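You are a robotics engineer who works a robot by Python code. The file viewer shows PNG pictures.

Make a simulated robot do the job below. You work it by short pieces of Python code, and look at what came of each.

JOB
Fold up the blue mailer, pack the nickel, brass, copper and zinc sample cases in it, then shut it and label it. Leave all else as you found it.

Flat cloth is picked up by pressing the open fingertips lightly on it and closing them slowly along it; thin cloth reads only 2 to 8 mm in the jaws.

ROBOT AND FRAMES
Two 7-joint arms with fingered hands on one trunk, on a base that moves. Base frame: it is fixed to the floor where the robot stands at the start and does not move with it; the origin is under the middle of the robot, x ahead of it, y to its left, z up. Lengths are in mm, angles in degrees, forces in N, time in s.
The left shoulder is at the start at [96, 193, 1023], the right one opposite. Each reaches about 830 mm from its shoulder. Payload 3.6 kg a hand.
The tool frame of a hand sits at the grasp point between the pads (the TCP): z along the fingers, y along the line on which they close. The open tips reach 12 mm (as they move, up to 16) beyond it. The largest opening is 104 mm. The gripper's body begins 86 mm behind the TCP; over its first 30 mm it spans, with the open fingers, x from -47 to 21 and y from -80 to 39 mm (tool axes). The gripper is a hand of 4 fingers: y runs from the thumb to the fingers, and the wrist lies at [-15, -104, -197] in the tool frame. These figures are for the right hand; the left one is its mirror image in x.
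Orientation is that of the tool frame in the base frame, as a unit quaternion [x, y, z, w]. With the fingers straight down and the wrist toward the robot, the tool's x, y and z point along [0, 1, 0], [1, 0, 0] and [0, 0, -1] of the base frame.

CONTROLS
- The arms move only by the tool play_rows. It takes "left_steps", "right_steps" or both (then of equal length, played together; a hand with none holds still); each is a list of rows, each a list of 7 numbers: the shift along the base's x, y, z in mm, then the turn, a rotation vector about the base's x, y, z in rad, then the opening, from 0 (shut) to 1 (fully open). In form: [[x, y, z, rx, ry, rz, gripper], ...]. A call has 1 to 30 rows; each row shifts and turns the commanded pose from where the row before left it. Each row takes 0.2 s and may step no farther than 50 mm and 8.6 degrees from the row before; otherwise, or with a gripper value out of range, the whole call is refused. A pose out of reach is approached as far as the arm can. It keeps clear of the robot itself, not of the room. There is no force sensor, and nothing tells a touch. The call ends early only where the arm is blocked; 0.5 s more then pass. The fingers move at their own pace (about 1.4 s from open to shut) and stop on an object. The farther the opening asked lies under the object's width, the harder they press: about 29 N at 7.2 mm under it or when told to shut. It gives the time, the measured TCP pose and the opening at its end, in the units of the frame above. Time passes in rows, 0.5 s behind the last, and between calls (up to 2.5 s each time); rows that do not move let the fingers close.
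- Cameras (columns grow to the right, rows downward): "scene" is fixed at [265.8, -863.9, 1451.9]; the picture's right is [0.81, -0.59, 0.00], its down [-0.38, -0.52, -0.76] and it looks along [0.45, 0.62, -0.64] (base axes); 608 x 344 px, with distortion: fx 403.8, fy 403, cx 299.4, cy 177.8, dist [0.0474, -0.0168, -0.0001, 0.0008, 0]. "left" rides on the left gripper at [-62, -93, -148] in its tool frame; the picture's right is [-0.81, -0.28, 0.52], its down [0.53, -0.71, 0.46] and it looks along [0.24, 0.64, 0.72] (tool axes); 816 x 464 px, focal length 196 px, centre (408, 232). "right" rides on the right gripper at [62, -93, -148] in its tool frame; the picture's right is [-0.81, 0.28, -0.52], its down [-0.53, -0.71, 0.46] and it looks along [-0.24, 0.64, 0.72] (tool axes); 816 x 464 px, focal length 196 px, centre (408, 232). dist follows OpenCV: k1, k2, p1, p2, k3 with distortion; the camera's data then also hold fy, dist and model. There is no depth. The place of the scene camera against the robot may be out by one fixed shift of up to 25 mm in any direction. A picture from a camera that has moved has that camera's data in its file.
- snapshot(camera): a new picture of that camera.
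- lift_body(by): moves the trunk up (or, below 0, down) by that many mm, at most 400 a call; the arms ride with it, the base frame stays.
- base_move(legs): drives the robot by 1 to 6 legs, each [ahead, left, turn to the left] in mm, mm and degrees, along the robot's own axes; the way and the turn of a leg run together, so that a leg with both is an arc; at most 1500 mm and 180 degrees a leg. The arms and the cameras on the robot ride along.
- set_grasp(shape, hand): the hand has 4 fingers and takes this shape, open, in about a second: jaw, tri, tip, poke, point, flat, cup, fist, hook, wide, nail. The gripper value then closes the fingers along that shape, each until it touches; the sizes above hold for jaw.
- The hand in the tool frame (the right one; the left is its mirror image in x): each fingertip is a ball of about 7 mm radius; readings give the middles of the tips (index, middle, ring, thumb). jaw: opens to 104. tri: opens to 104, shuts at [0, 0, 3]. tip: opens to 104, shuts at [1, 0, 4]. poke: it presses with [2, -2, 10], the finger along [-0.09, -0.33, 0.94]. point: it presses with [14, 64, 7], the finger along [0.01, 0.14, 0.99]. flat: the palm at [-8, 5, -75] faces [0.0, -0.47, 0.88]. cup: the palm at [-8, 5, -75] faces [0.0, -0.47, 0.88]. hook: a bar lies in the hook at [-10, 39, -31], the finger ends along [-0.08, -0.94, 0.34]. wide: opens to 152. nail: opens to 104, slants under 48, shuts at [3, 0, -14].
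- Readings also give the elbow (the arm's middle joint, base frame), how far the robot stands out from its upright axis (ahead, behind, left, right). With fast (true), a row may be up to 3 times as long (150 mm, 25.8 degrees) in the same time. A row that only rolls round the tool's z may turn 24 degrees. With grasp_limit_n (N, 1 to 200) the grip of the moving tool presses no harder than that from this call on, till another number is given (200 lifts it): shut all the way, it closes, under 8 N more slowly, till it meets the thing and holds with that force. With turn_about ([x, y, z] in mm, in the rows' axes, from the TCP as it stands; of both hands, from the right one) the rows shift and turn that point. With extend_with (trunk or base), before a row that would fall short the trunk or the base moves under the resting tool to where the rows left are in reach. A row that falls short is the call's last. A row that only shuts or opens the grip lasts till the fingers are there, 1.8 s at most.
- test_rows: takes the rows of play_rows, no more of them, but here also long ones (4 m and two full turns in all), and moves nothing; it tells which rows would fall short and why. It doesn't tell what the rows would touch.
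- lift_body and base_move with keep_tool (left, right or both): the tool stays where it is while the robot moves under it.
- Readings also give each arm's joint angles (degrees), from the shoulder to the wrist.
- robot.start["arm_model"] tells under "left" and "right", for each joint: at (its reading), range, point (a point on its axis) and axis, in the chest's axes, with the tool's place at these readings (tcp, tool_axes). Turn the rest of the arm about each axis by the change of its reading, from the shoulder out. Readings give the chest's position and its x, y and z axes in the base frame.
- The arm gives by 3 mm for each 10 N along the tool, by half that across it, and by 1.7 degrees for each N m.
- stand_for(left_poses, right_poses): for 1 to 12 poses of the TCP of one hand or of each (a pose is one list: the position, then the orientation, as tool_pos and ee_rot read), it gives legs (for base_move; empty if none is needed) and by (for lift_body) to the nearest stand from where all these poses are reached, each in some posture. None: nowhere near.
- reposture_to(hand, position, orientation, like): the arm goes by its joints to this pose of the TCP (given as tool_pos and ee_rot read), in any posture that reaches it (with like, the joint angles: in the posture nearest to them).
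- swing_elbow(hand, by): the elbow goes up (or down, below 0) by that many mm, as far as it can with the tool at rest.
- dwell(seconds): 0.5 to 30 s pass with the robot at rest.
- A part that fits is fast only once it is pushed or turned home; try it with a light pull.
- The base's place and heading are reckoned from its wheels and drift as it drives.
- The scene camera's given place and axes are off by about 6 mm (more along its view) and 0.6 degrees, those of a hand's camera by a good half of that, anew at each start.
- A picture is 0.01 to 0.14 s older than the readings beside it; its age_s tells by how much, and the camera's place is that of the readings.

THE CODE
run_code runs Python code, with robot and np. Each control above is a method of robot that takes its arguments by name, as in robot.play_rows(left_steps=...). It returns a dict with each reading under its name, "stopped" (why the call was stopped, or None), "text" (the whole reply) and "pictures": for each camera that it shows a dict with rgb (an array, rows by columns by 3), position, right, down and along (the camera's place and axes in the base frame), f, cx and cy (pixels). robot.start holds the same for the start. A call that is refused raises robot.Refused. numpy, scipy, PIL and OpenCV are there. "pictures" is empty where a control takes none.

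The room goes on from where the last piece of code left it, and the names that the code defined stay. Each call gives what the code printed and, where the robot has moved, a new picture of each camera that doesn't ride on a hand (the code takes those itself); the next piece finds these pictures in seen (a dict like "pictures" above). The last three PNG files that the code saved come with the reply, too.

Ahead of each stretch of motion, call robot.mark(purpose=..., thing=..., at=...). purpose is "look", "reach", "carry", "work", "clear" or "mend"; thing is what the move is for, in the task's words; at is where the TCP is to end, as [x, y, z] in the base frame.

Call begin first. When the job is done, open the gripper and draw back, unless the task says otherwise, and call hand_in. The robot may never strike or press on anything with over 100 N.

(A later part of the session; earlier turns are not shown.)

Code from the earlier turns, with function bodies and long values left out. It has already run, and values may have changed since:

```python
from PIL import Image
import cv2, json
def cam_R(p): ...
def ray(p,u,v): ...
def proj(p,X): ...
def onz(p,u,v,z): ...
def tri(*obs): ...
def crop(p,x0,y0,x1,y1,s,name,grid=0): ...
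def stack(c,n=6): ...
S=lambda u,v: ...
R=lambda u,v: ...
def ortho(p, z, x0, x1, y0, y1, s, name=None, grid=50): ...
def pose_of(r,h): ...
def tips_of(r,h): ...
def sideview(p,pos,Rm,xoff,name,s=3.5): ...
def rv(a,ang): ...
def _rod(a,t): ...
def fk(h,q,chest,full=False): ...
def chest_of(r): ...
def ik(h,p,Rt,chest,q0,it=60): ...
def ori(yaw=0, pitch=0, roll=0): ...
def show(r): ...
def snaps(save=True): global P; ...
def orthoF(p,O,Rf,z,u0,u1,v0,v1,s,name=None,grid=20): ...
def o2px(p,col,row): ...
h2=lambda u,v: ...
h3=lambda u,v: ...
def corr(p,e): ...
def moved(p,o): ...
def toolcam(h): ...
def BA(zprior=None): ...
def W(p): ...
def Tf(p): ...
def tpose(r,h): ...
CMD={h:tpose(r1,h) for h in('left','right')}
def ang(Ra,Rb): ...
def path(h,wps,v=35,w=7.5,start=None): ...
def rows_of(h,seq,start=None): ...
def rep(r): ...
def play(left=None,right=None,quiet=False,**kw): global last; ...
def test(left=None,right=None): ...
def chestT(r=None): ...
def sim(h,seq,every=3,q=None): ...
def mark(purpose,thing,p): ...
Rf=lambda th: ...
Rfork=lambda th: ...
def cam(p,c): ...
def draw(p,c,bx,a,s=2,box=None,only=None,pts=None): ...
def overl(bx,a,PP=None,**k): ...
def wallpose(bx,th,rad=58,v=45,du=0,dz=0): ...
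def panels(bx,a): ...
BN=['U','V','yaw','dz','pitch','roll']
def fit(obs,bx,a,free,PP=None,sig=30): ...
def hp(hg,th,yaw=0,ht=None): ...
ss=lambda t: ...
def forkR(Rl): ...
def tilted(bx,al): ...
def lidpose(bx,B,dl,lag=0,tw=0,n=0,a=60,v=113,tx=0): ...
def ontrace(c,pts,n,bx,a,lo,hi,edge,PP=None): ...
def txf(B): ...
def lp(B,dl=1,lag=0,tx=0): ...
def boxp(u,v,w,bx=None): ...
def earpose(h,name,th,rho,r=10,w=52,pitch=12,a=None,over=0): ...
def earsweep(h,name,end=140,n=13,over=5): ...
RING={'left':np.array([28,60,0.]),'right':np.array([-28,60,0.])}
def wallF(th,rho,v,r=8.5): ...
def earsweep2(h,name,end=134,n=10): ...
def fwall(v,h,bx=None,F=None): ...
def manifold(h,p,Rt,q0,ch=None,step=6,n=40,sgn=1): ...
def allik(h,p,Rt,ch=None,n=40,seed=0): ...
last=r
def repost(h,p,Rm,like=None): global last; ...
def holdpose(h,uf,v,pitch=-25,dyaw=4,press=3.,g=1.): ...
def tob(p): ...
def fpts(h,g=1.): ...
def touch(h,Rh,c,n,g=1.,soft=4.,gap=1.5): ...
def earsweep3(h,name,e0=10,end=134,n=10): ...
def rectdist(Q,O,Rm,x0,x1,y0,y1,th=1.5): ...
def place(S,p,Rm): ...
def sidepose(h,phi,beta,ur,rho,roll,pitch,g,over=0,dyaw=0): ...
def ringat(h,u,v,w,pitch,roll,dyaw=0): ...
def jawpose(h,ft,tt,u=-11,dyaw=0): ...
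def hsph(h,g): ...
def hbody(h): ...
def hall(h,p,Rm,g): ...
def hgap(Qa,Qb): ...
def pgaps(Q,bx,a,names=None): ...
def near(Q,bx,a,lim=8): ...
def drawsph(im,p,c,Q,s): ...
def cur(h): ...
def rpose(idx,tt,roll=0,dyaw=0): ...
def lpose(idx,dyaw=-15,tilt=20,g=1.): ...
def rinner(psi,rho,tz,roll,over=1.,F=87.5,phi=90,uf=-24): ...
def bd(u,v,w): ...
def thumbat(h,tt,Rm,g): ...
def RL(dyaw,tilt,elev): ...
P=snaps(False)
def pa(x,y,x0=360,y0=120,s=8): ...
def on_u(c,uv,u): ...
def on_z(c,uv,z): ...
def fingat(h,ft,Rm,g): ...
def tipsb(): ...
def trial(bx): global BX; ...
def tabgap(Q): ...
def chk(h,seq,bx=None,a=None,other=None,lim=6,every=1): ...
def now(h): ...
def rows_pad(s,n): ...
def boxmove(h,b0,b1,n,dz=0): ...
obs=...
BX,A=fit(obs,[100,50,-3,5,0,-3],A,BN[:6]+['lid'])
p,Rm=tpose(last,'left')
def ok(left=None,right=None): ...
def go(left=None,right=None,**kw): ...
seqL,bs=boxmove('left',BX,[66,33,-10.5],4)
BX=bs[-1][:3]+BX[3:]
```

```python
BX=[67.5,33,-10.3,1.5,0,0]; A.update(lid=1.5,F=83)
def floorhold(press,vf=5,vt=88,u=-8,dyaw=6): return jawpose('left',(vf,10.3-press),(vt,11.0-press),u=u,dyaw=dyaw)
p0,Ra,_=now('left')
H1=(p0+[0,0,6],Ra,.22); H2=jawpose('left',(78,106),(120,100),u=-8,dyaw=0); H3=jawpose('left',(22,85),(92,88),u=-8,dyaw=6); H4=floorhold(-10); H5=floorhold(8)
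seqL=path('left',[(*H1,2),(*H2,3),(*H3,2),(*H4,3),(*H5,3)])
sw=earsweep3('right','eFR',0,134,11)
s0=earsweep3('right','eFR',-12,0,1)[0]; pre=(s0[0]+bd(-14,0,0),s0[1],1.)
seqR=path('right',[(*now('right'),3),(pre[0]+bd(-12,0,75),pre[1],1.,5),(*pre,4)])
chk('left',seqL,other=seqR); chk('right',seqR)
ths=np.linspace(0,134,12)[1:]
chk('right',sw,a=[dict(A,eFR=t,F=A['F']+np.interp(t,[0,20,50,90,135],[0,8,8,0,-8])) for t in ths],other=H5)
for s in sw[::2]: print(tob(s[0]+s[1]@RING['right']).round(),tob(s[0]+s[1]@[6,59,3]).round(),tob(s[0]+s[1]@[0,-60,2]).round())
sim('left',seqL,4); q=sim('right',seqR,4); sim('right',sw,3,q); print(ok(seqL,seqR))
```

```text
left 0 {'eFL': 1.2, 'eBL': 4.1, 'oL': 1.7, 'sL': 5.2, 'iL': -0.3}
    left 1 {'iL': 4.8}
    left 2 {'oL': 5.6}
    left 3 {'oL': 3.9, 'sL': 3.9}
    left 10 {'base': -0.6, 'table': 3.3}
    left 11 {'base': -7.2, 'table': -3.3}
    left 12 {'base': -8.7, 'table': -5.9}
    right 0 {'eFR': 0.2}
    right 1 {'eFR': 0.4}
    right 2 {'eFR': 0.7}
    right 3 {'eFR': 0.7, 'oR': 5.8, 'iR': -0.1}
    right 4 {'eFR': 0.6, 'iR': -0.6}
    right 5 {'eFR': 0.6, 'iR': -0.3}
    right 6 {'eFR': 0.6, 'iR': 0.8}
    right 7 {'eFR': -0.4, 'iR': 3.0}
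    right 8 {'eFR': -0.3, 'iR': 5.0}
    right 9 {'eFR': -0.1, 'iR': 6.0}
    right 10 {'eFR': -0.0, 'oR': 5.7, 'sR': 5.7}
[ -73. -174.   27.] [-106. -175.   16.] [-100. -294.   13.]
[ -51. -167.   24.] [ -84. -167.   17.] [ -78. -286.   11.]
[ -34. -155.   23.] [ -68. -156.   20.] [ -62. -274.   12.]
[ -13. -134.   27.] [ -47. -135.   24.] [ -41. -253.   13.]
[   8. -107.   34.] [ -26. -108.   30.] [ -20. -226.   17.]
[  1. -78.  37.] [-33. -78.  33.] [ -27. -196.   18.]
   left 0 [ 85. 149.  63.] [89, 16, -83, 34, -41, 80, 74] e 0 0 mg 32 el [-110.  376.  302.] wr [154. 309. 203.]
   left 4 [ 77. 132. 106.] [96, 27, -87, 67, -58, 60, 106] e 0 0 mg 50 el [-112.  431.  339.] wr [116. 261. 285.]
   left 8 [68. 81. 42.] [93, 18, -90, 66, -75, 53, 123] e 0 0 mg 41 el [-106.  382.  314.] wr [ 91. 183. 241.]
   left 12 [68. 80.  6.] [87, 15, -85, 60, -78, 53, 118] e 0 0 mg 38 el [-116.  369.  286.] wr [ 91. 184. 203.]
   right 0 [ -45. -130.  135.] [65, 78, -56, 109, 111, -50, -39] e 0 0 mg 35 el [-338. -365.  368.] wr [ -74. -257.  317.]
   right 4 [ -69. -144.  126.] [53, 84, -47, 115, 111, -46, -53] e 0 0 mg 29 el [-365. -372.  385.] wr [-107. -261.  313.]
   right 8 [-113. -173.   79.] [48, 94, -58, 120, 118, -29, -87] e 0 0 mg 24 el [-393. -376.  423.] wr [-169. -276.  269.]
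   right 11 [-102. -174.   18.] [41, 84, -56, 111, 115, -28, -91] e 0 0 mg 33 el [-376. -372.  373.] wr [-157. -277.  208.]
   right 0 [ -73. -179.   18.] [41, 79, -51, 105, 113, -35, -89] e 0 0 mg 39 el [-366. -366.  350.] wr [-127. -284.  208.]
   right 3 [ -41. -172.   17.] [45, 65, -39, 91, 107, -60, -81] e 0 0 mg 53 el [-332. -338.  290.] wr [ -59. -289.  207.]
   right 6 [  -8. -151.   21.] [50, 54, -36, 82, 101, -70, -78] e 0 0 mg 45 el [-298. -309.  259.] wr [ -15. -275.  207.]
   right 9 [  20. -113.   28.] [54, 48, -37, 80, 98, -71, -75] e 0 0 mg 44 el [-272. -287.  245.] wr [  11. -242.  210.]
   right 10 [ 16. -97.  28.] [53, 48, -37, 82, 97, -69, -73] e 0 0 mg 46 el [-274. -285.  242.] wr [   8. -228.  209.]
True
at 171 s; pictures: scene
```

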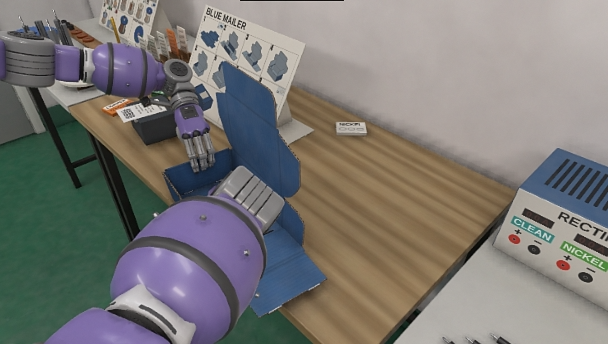

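```python
def earsweep4(h,name,ths,dp=-3):
    out=[];aas=[]; wall=name[1]; sv=1 if name[2]=='L' else -1; su=1 if wall=='B' else -1
    for th in ths:
        aa=dict(A); aa[name]=th; aa[wall]=min(90,A[wall]+np.interp(th,[0,20,50,90,135],[0,3,3,0,0]))
        O,Rm=panels(BX,aa)[1][name]; d=Rm[:,1]*sv; nn=-Rm[:,2]; up=Rm[:,0]*su
        rho=np.interp(th,[0,45,90,135],[58,56,55,62]); hh=np.interp(th,[0,40,90,135],[25,21,18,20])
        Rh=ori(BX[2]-90*sv,dp+np.interp(th,[0,50,135],[2,4,8]),-su*sv*np.interp(th,[10,60],[15,0]))
        out.append((touch(h,Rh,O+rho*d+hh*up,nn),Rh,1.)); aas.append(aa)
    return out,aas
H2=jawpose('left',(78,110),(120,104),u=-8,dyaw=0)
seqL=path('left',[(*H1,2),(*H2,3),(*H3,2),(*H4,3),(*H5,3)])
s0=earsweep4('right','eFR',[0])[0][0]; pre=(s0[0]+bd(-12,0,0),s0[1],1.)
seqR=path('right',[(*now('right'),2),(pre[0]+bd(-10,0,78),pre[1],1.,5),(*pre,5)])
chk('left',seqL[:9],other=seqR); chk('right',seqR,lim=12)
mark('reach','blue mailer: hold its floor, fingers outside the right front ear',pre[0])
r=go(left=seqL,right=seqR)
snaps(False); overl(BX,A)
```

```text
left 0 {'eFL': 1.2, 'eBL': 4.1, 'oL': 1.7, 'sL': 5.2, 'iL': -0.3}
    left 1 {'iL': 4.8}
    left 2 {'oL': 5.6}
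    right 11 {'eFR': 11.9}
t 173.3 stopped: stopped in row 10 (left hand): the arm was blocked; the commanded pose is now the measured one
  left [77.3 74.3 81.9] err [ 9.3 -5.9 76.3] 2.1deg w 63.9 jaw q [105, 16, -104, 68, -61, 47, 125]
    tips [[69.7, 45.1, 77.1], [86.5, 43.2, 77.1], [102.1, 42.0, 82.2], [79.5, 118.8, 79.6]]
  right [-108.9 -172.2   80.8] err [-9.6  1.  60.1] 0.3deg w 101.5 jaw q [56, 92, -64, 122, 108, -32, -76]
    tips [[-103.0, -114.1, 75.4], [-87.2, -115.9, 78.0], [-71.6, -117.9, 86.7], [-118.7, -230.2, 80.3]]
  text: ["left joints allow a turn about the tool's z of: [40.0, -20.0]", "right joints allow a turn about the tool's z of: [20.0, -190.0]", 'stopped in row 10 (left hand): the arm was blocked; the commanded pose is now the measured one']
  left err [0. 0. 0.] w 63.9 [[-0.0, 12.2, 77.1], [16.9, 13.4, 77.1], [32.4, 15.0, 82.2], [-3.5, 86.5, 79.6]]
  right err [0. 0. 0.] w 101.5 [[-141.5, -175.2, 75.4], [-125.6, -174.2, 78.0], [-109.9, -173.3, 86.7], [-136.2, -292.2, 80.3]]
  t 173.3 stopped in row 10 (left hand): the arm was blocked; the commanded pose is now the measured one ['stopped in row 10 (left hand): the arm was blocked; the commanded pose is now the measured one']
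at 173 s; pictures: scene, s.png, l.png, r.png
```

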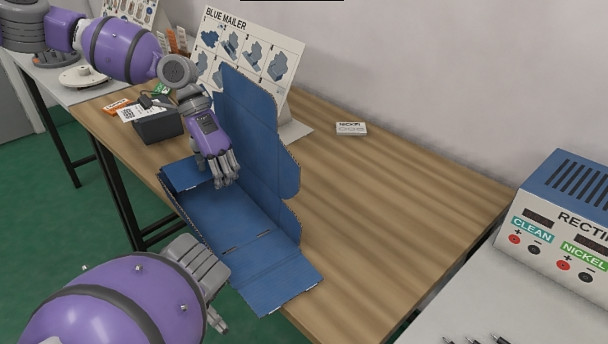

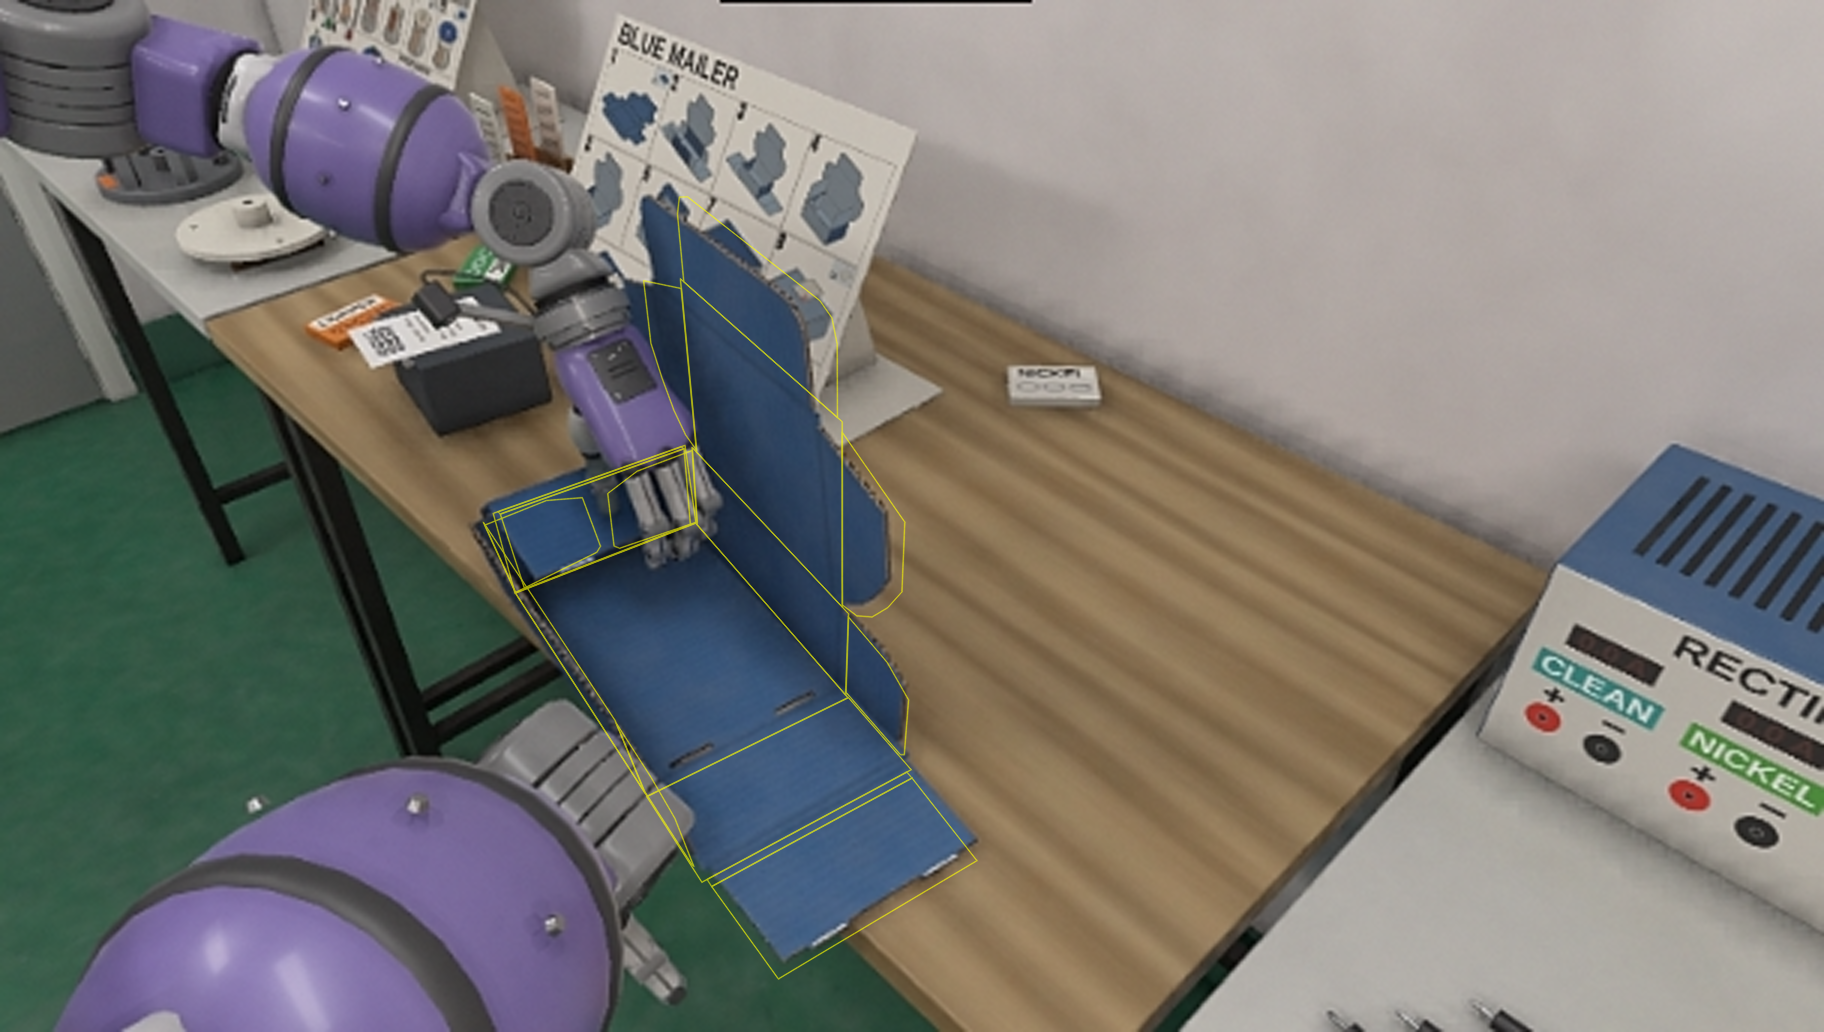

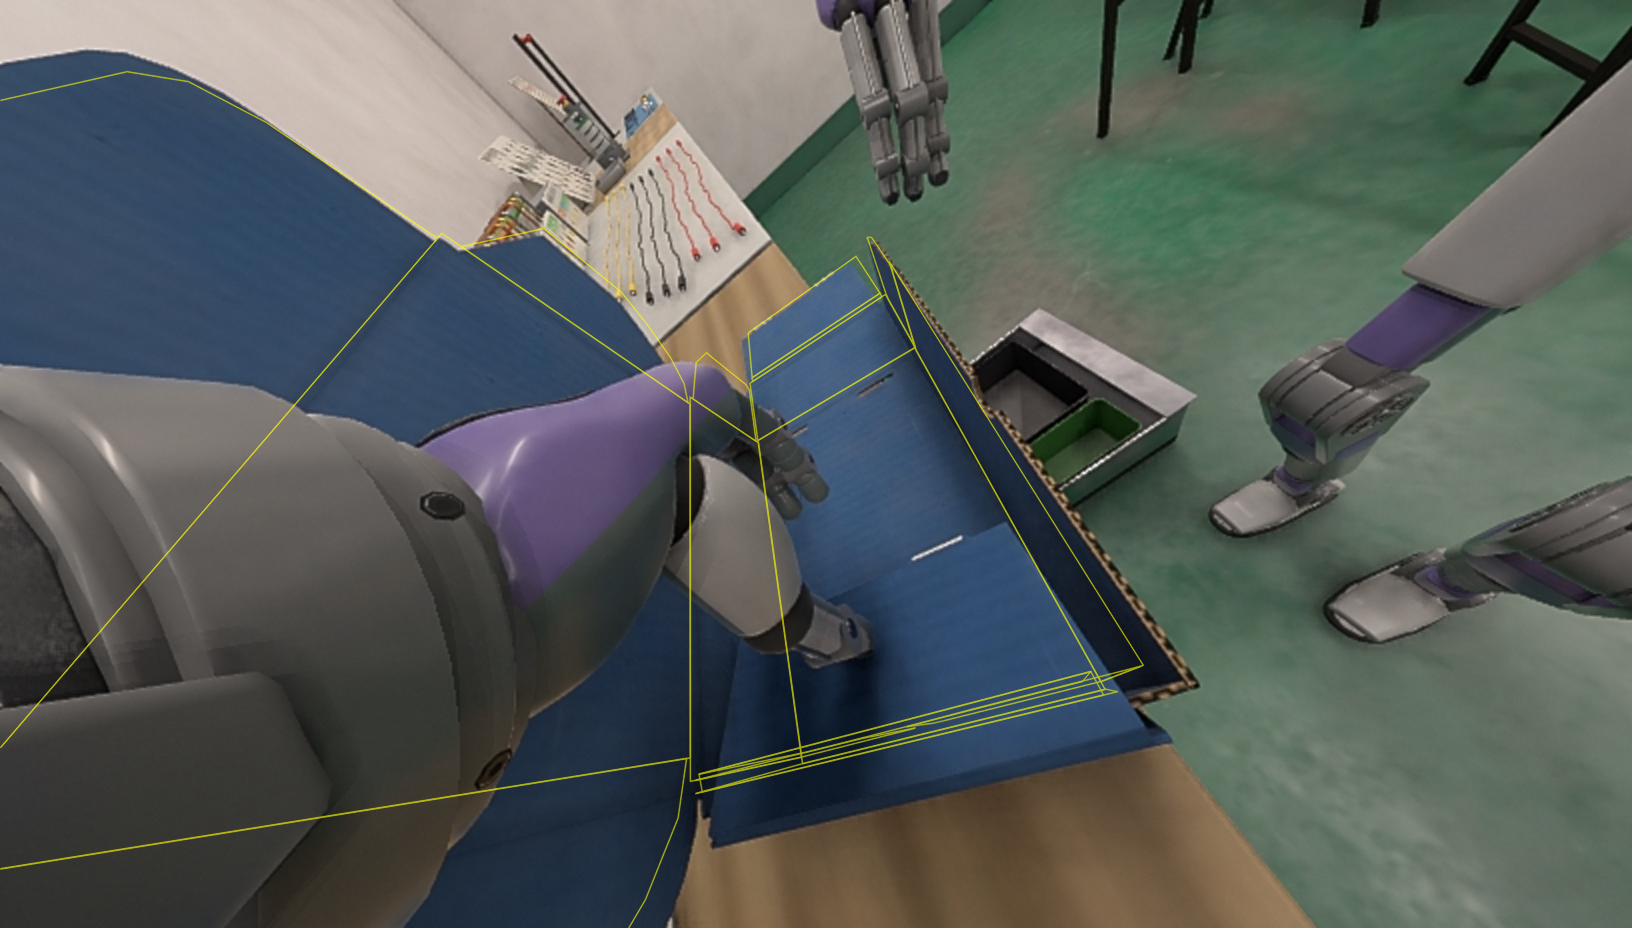

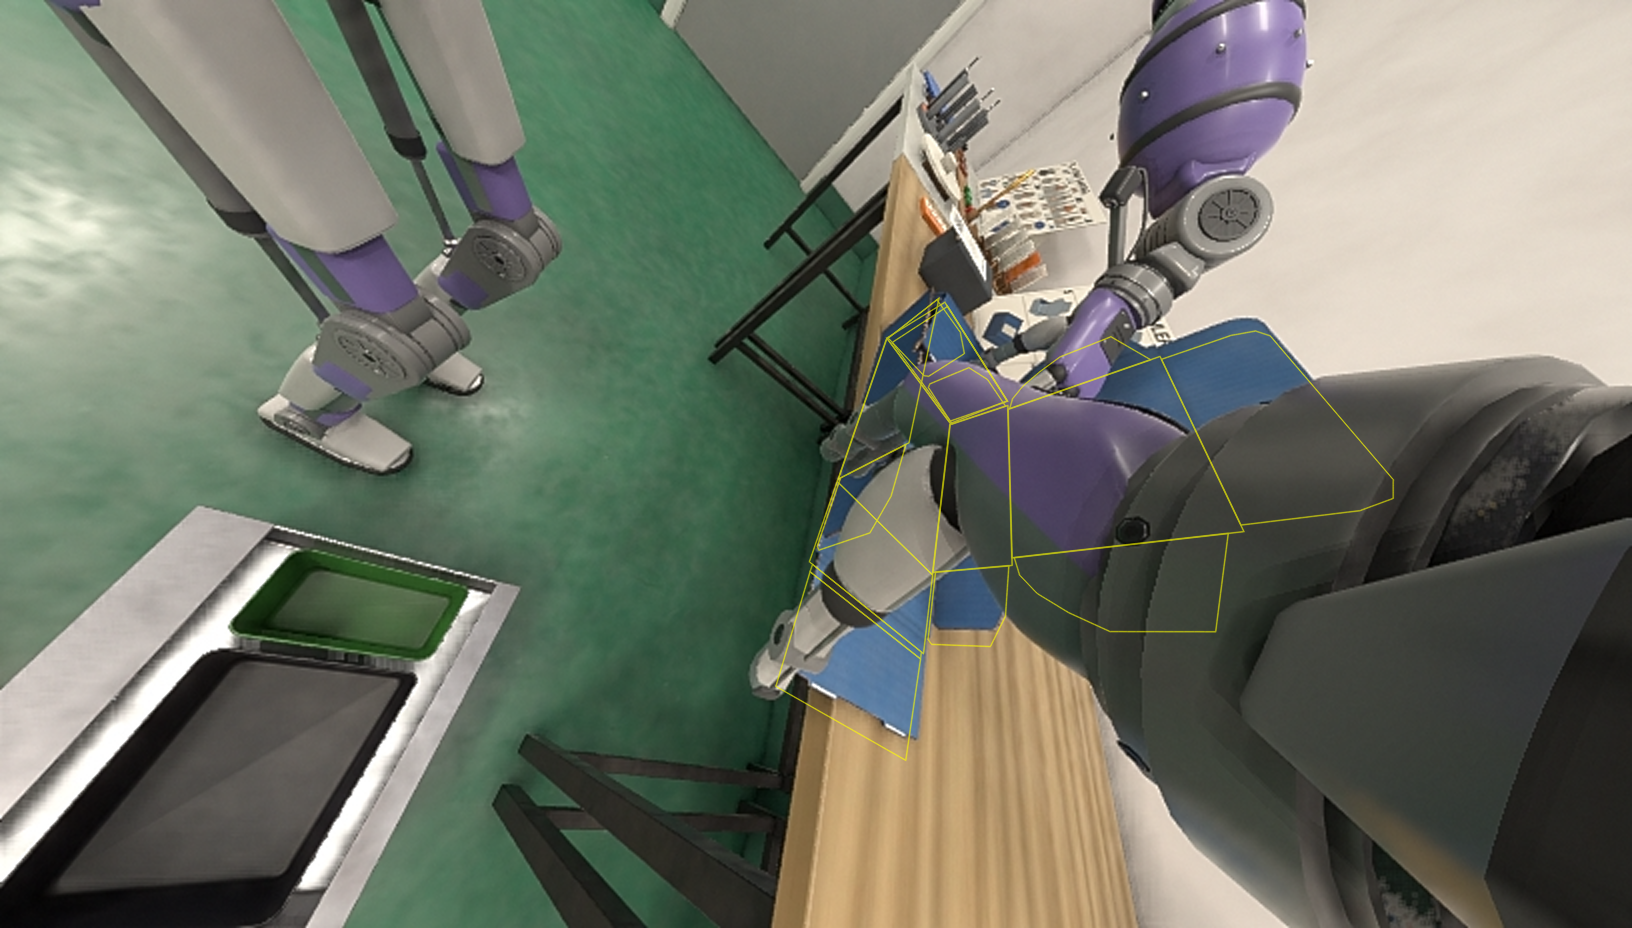

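```python
snaps(); P6=P
crop(P['scene'],150,140,250,220,12,'a.png')
```

```text
at 174 s; pictures: l.png, r.png, a.png
```

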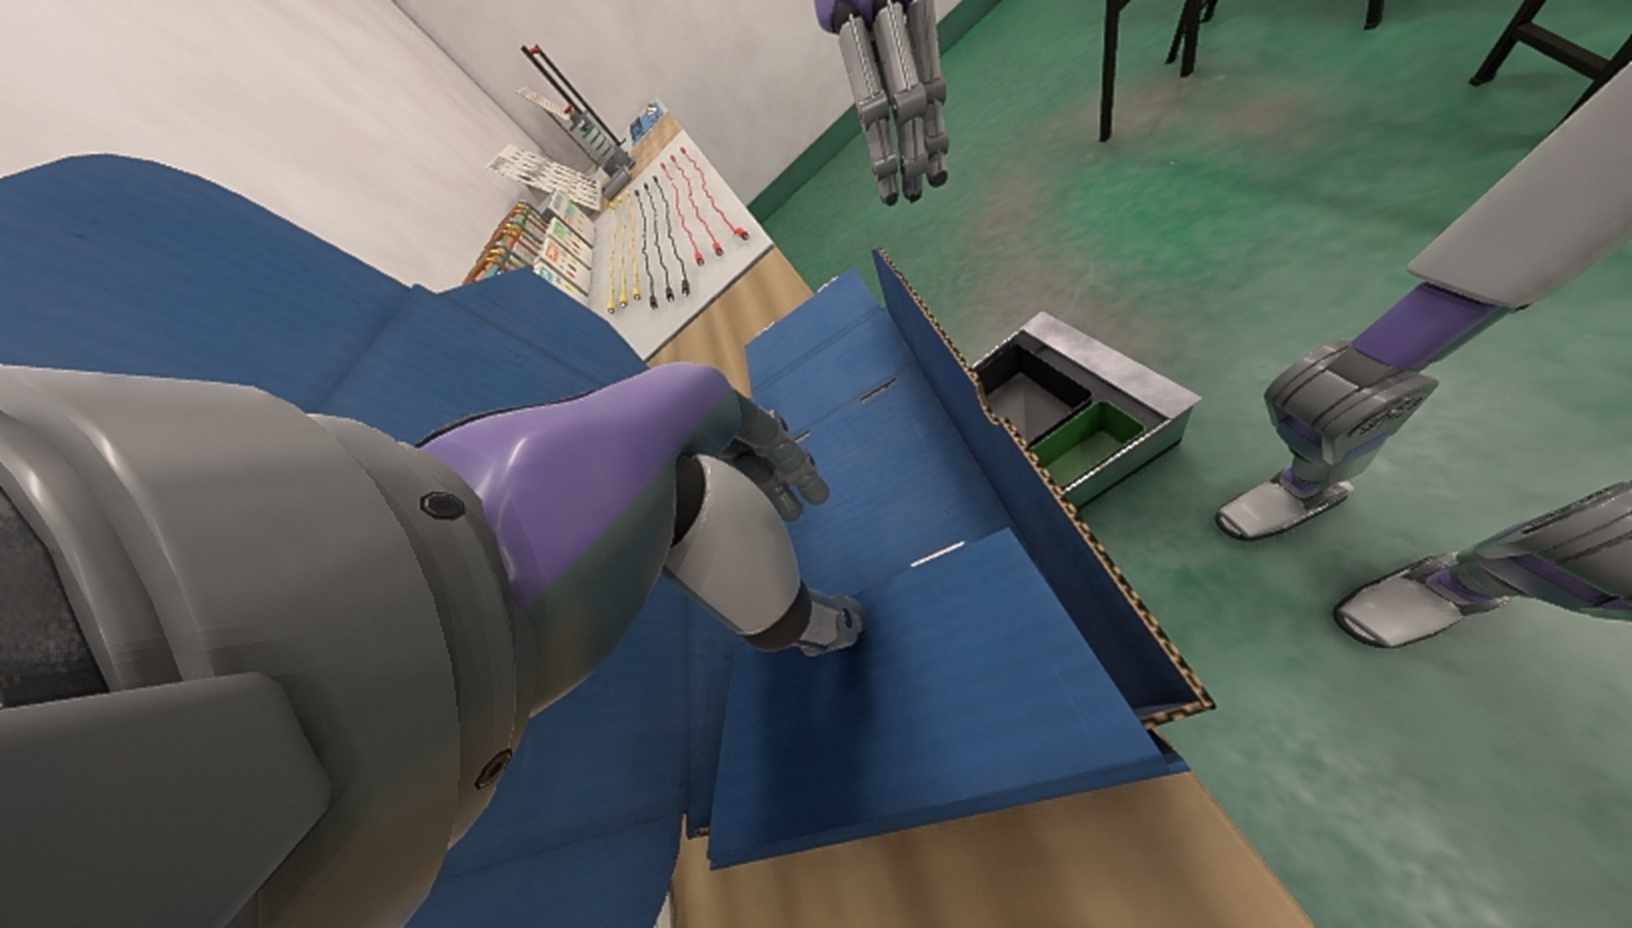

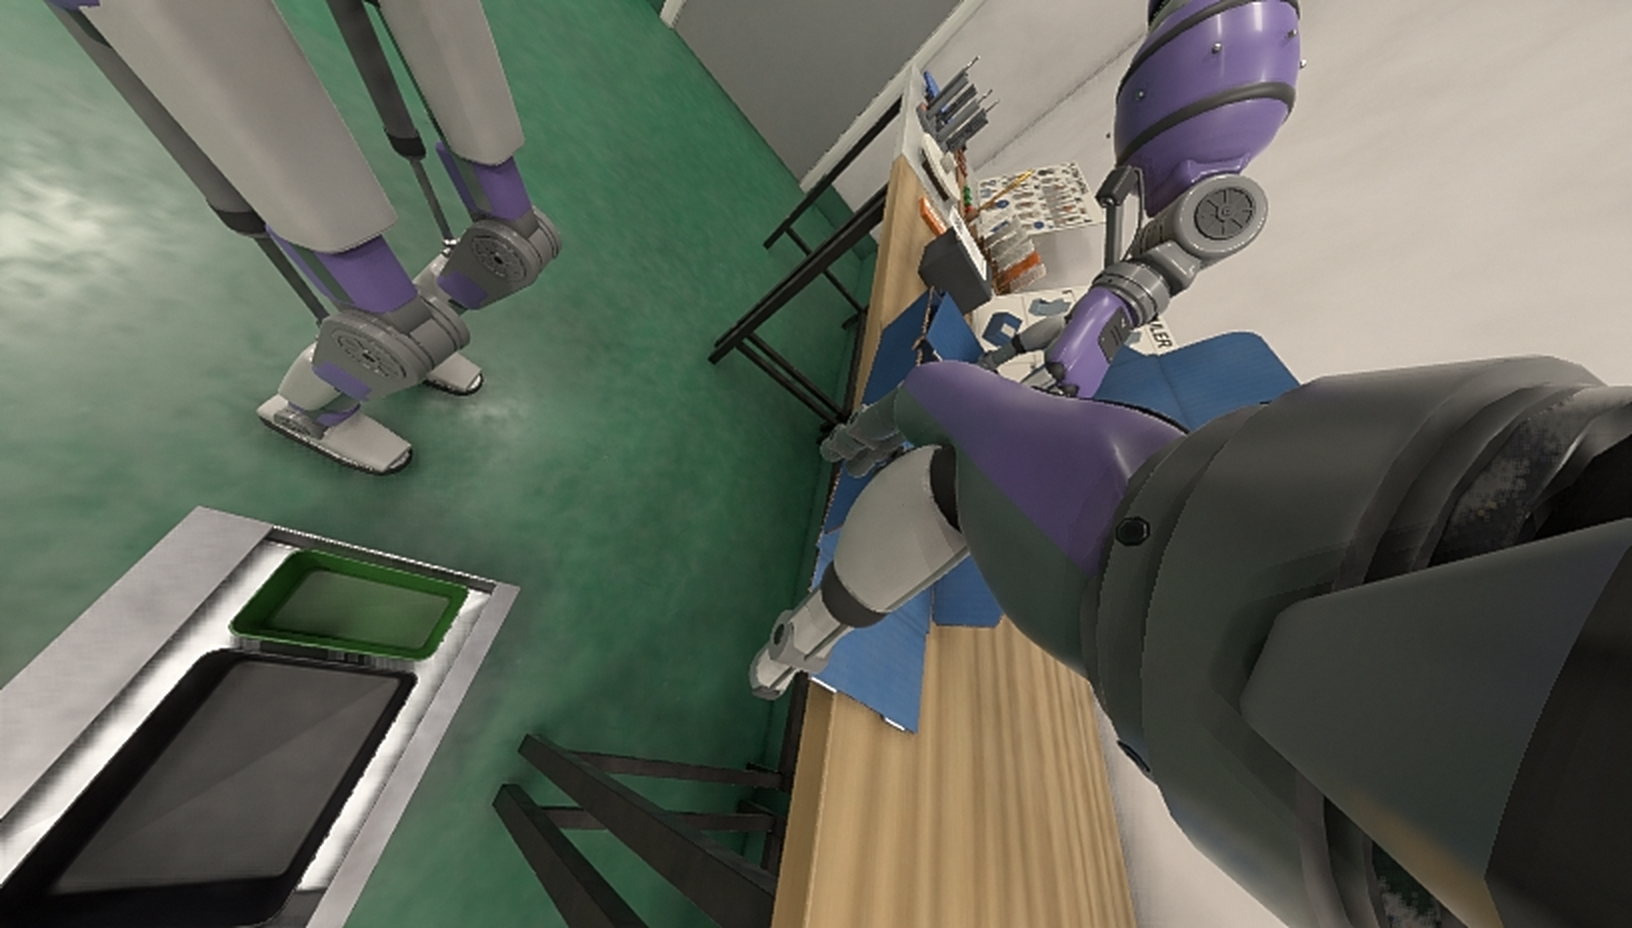

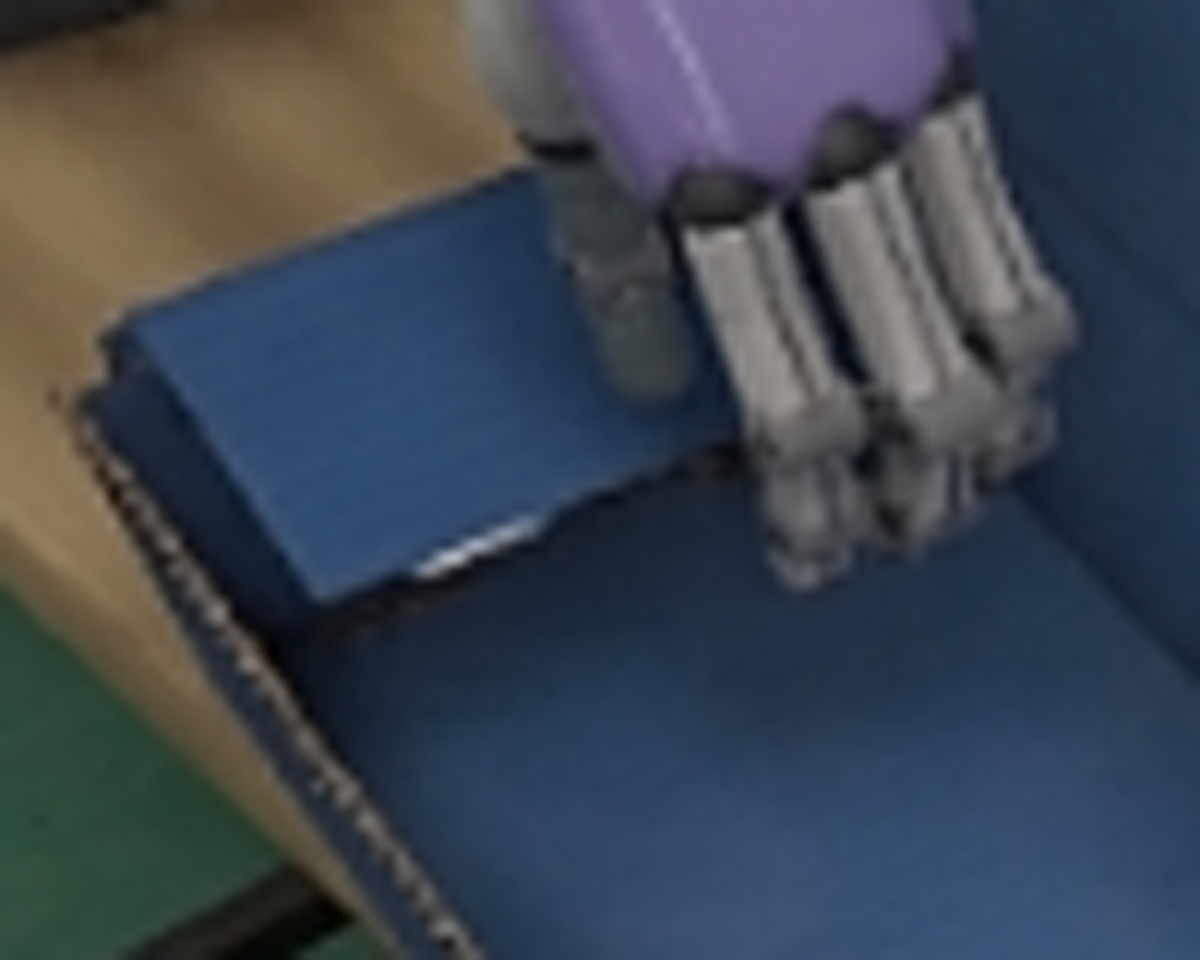

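```python
obs=[('left','iL',1,(1010,528)),('left','iL',0,(1165,758)),('left','iL',3,(712,848)),('left','oL',2,(712,867)),('left','oL',1,(1190,768)),('left','F',2,(1213,708)),('left','eFR',3,(876,250)),
('left','iR',1,(853,268)),('left','iR',2,(746,345)),('left','base',(-40.2,-111.5),(878,391)),('left','B',2,(685,825)),('left','lid',3,(415,287)),('left','wR',5,(530,267)),
('right','iR',2,(915,732)),('scene','iL',1,((150+315/12)*3,(140+600/12)*3)),('scene','oL',1,((150+100/12)*3,(140+345/12)*3)),('scene','F',2,((150+78/12)*3,(140+400/12)*3))]
BX,A=fit(obs,BX,dict(A,oL=80,sL=60,iL=70),BN[:3]+['F','B','lid','oL','sL','iL'])
overl(BX,A)
pl,fr=panels(BX,A)
for c in ('left','right'):
    pc=P[c]; print(c,Tf(pc['position']).round(1))
print(tob(Tf(tips_of(last,'left'))).round(1))
```

```text
fit [66.0, 46.4, -8.9, 1.5, 0.0, 0.0] {'F': 80.8, 'B': 80.4, 'lid': 2.5, 'oL': 84.9, 'wL': 0, 'eBL': 90, 'eFL': 90, 'sL': 44.1, 'iL': 67.3} res [0.8, 1.4, 5.0, 2.4, 0.4, 0.3, 2.5, 1.8, 0.9, 1.4, 5.0, 1.6, 3.5, 4.1, 1.2, 0.6, 1.5]
left [ 16.5 167.5 230.3]
right [-221.5 -242.1  210.2]
[[ 3.8 -0.7 77.1]
 [20.7  0.  77.1]
 [36.3  1.3 82.2]
 [ 2.1 73.6 79.6]]
at 174 s; pictures: s.png, l.png, r.png
```

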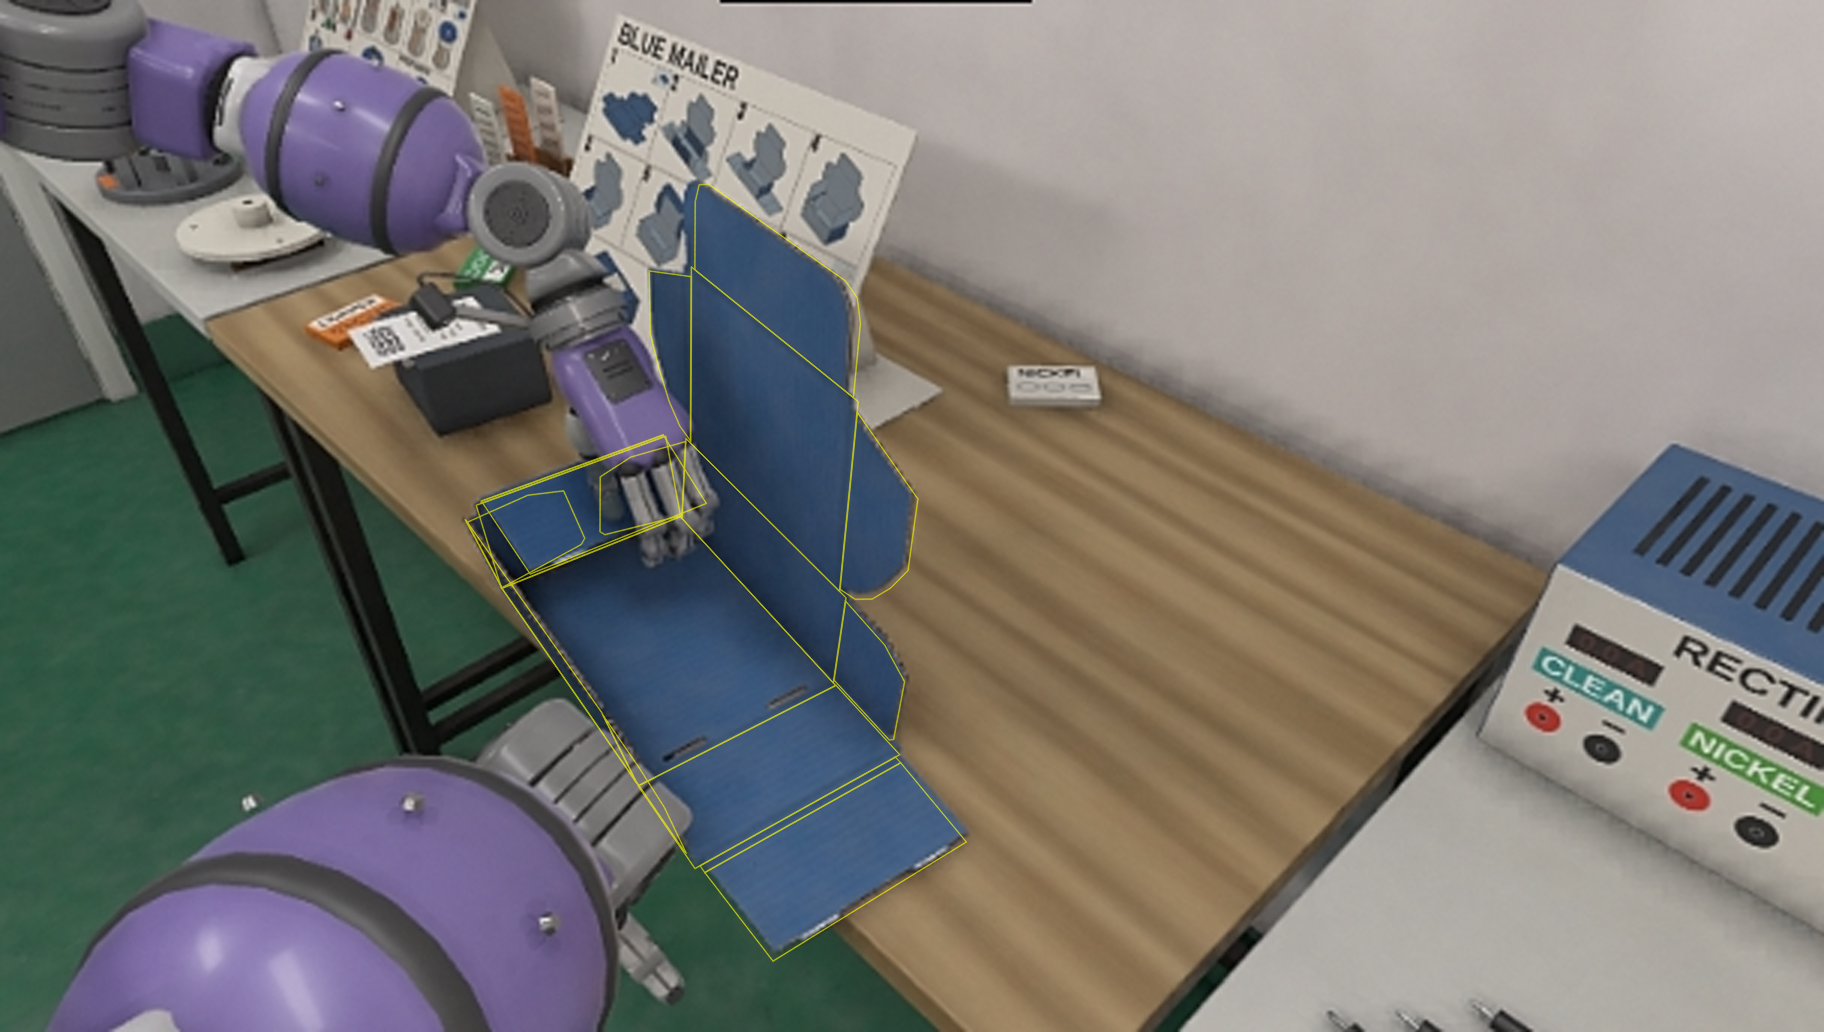

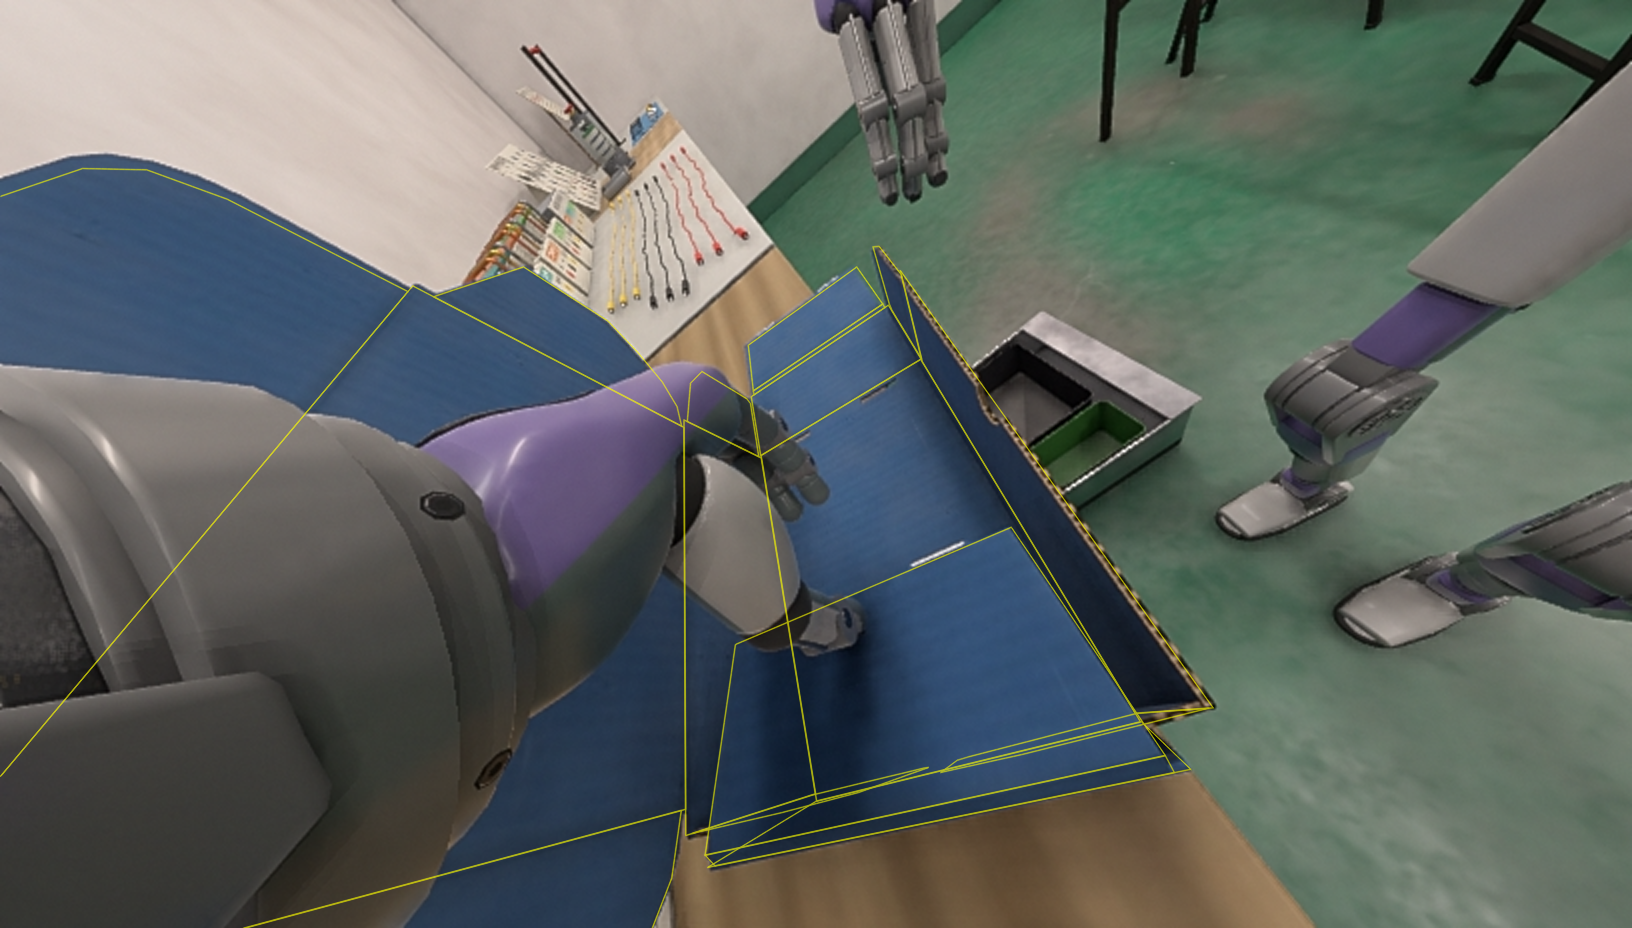

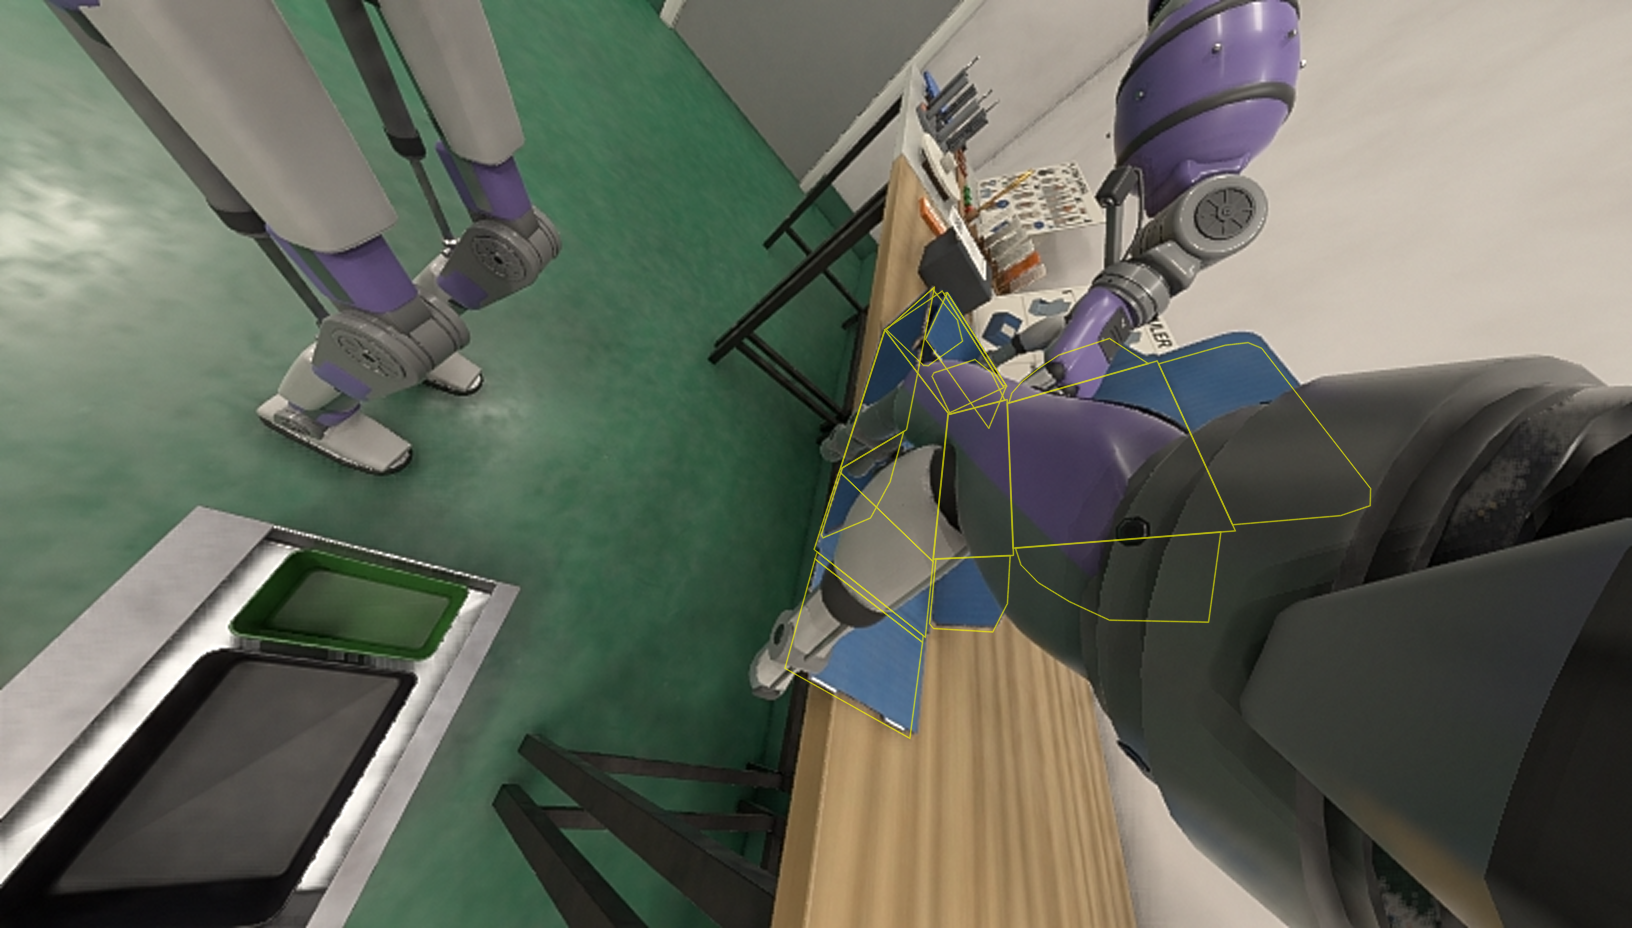

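```python
ims=[]
for k in range(6): ims.append(robot.snapshot(camera='left')['pictures']['left'])
print([np.round(Tf(i['position']),1).tolist() for i in ims], [round(float(np.std(i['rgb'].astype(float)-ims[0]['rgb'])),1) for i in ims])
pm=dict(ims[0]); pm['rgb']=np.mean([i['rgb'] for i in ims],0).astype(np.uint8)
crop(pm,440,255,520,305,16,'a.png'); crop(pm,550,330,620,400,14,'b.png')
C=cam(P['left'],'left'); O,Rm=panels(BX,A)[1]['iL']
def on_panel(c,uv,O,Rm,off=0):
    o,d=ray(c,*uv); n=Rm[:,2]; t=((O+off*n-o)@n)/(d@n); return ((o+t*d-O)@Rm)[:2].round(1)
# rectified view of the inner wall's upper face
xs=np.arange(-80,0,.1); ys=np.arange(60,90,.1); X,Y=np.meshgrid(xs,ys)
pts=O+np.stack([X.ravel(),Y.ravel(),np.full(X.size,-1.5)],1)@Rm.T; uv=proj(C,pts)
im=cv2.remap(pm['rgb'],uv[:,0].reshape(X.shape).astype(np.float32),uv[:,1].reshape(X.shape).astype(np.float32),cv2.INTER_CUBIC)
im=np.clip(im.astype(float)*1.5,0,255).astype(np.uint8)
for y in range(60,90,5): cv2.line(im,(0,int((y-60)*10)),(15,int((y-60)*10)),(255,255,0),1); cv2.putText(im,str(y),(18,int((y-60)*10)+4),0,.4,(255,255,0),1)
Image.fromarray(cv2.resize(im,None,fx=1.5,fy=1.5)).save('c.png')
```

```text
[[16.5, 167.5, 230.3], [16.5, 167.5, 230.3], [16.5, 167.5, 230.3], [16.5, 167.5, 230.3], [16.5, 167.5, 230.3], [16.5, 167.5, 230.3]] [0.0, 1.1, 2.5, 3.0, 1.2, 3.6]
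at 174 s; pictures: a.png, b.png, c.png
```

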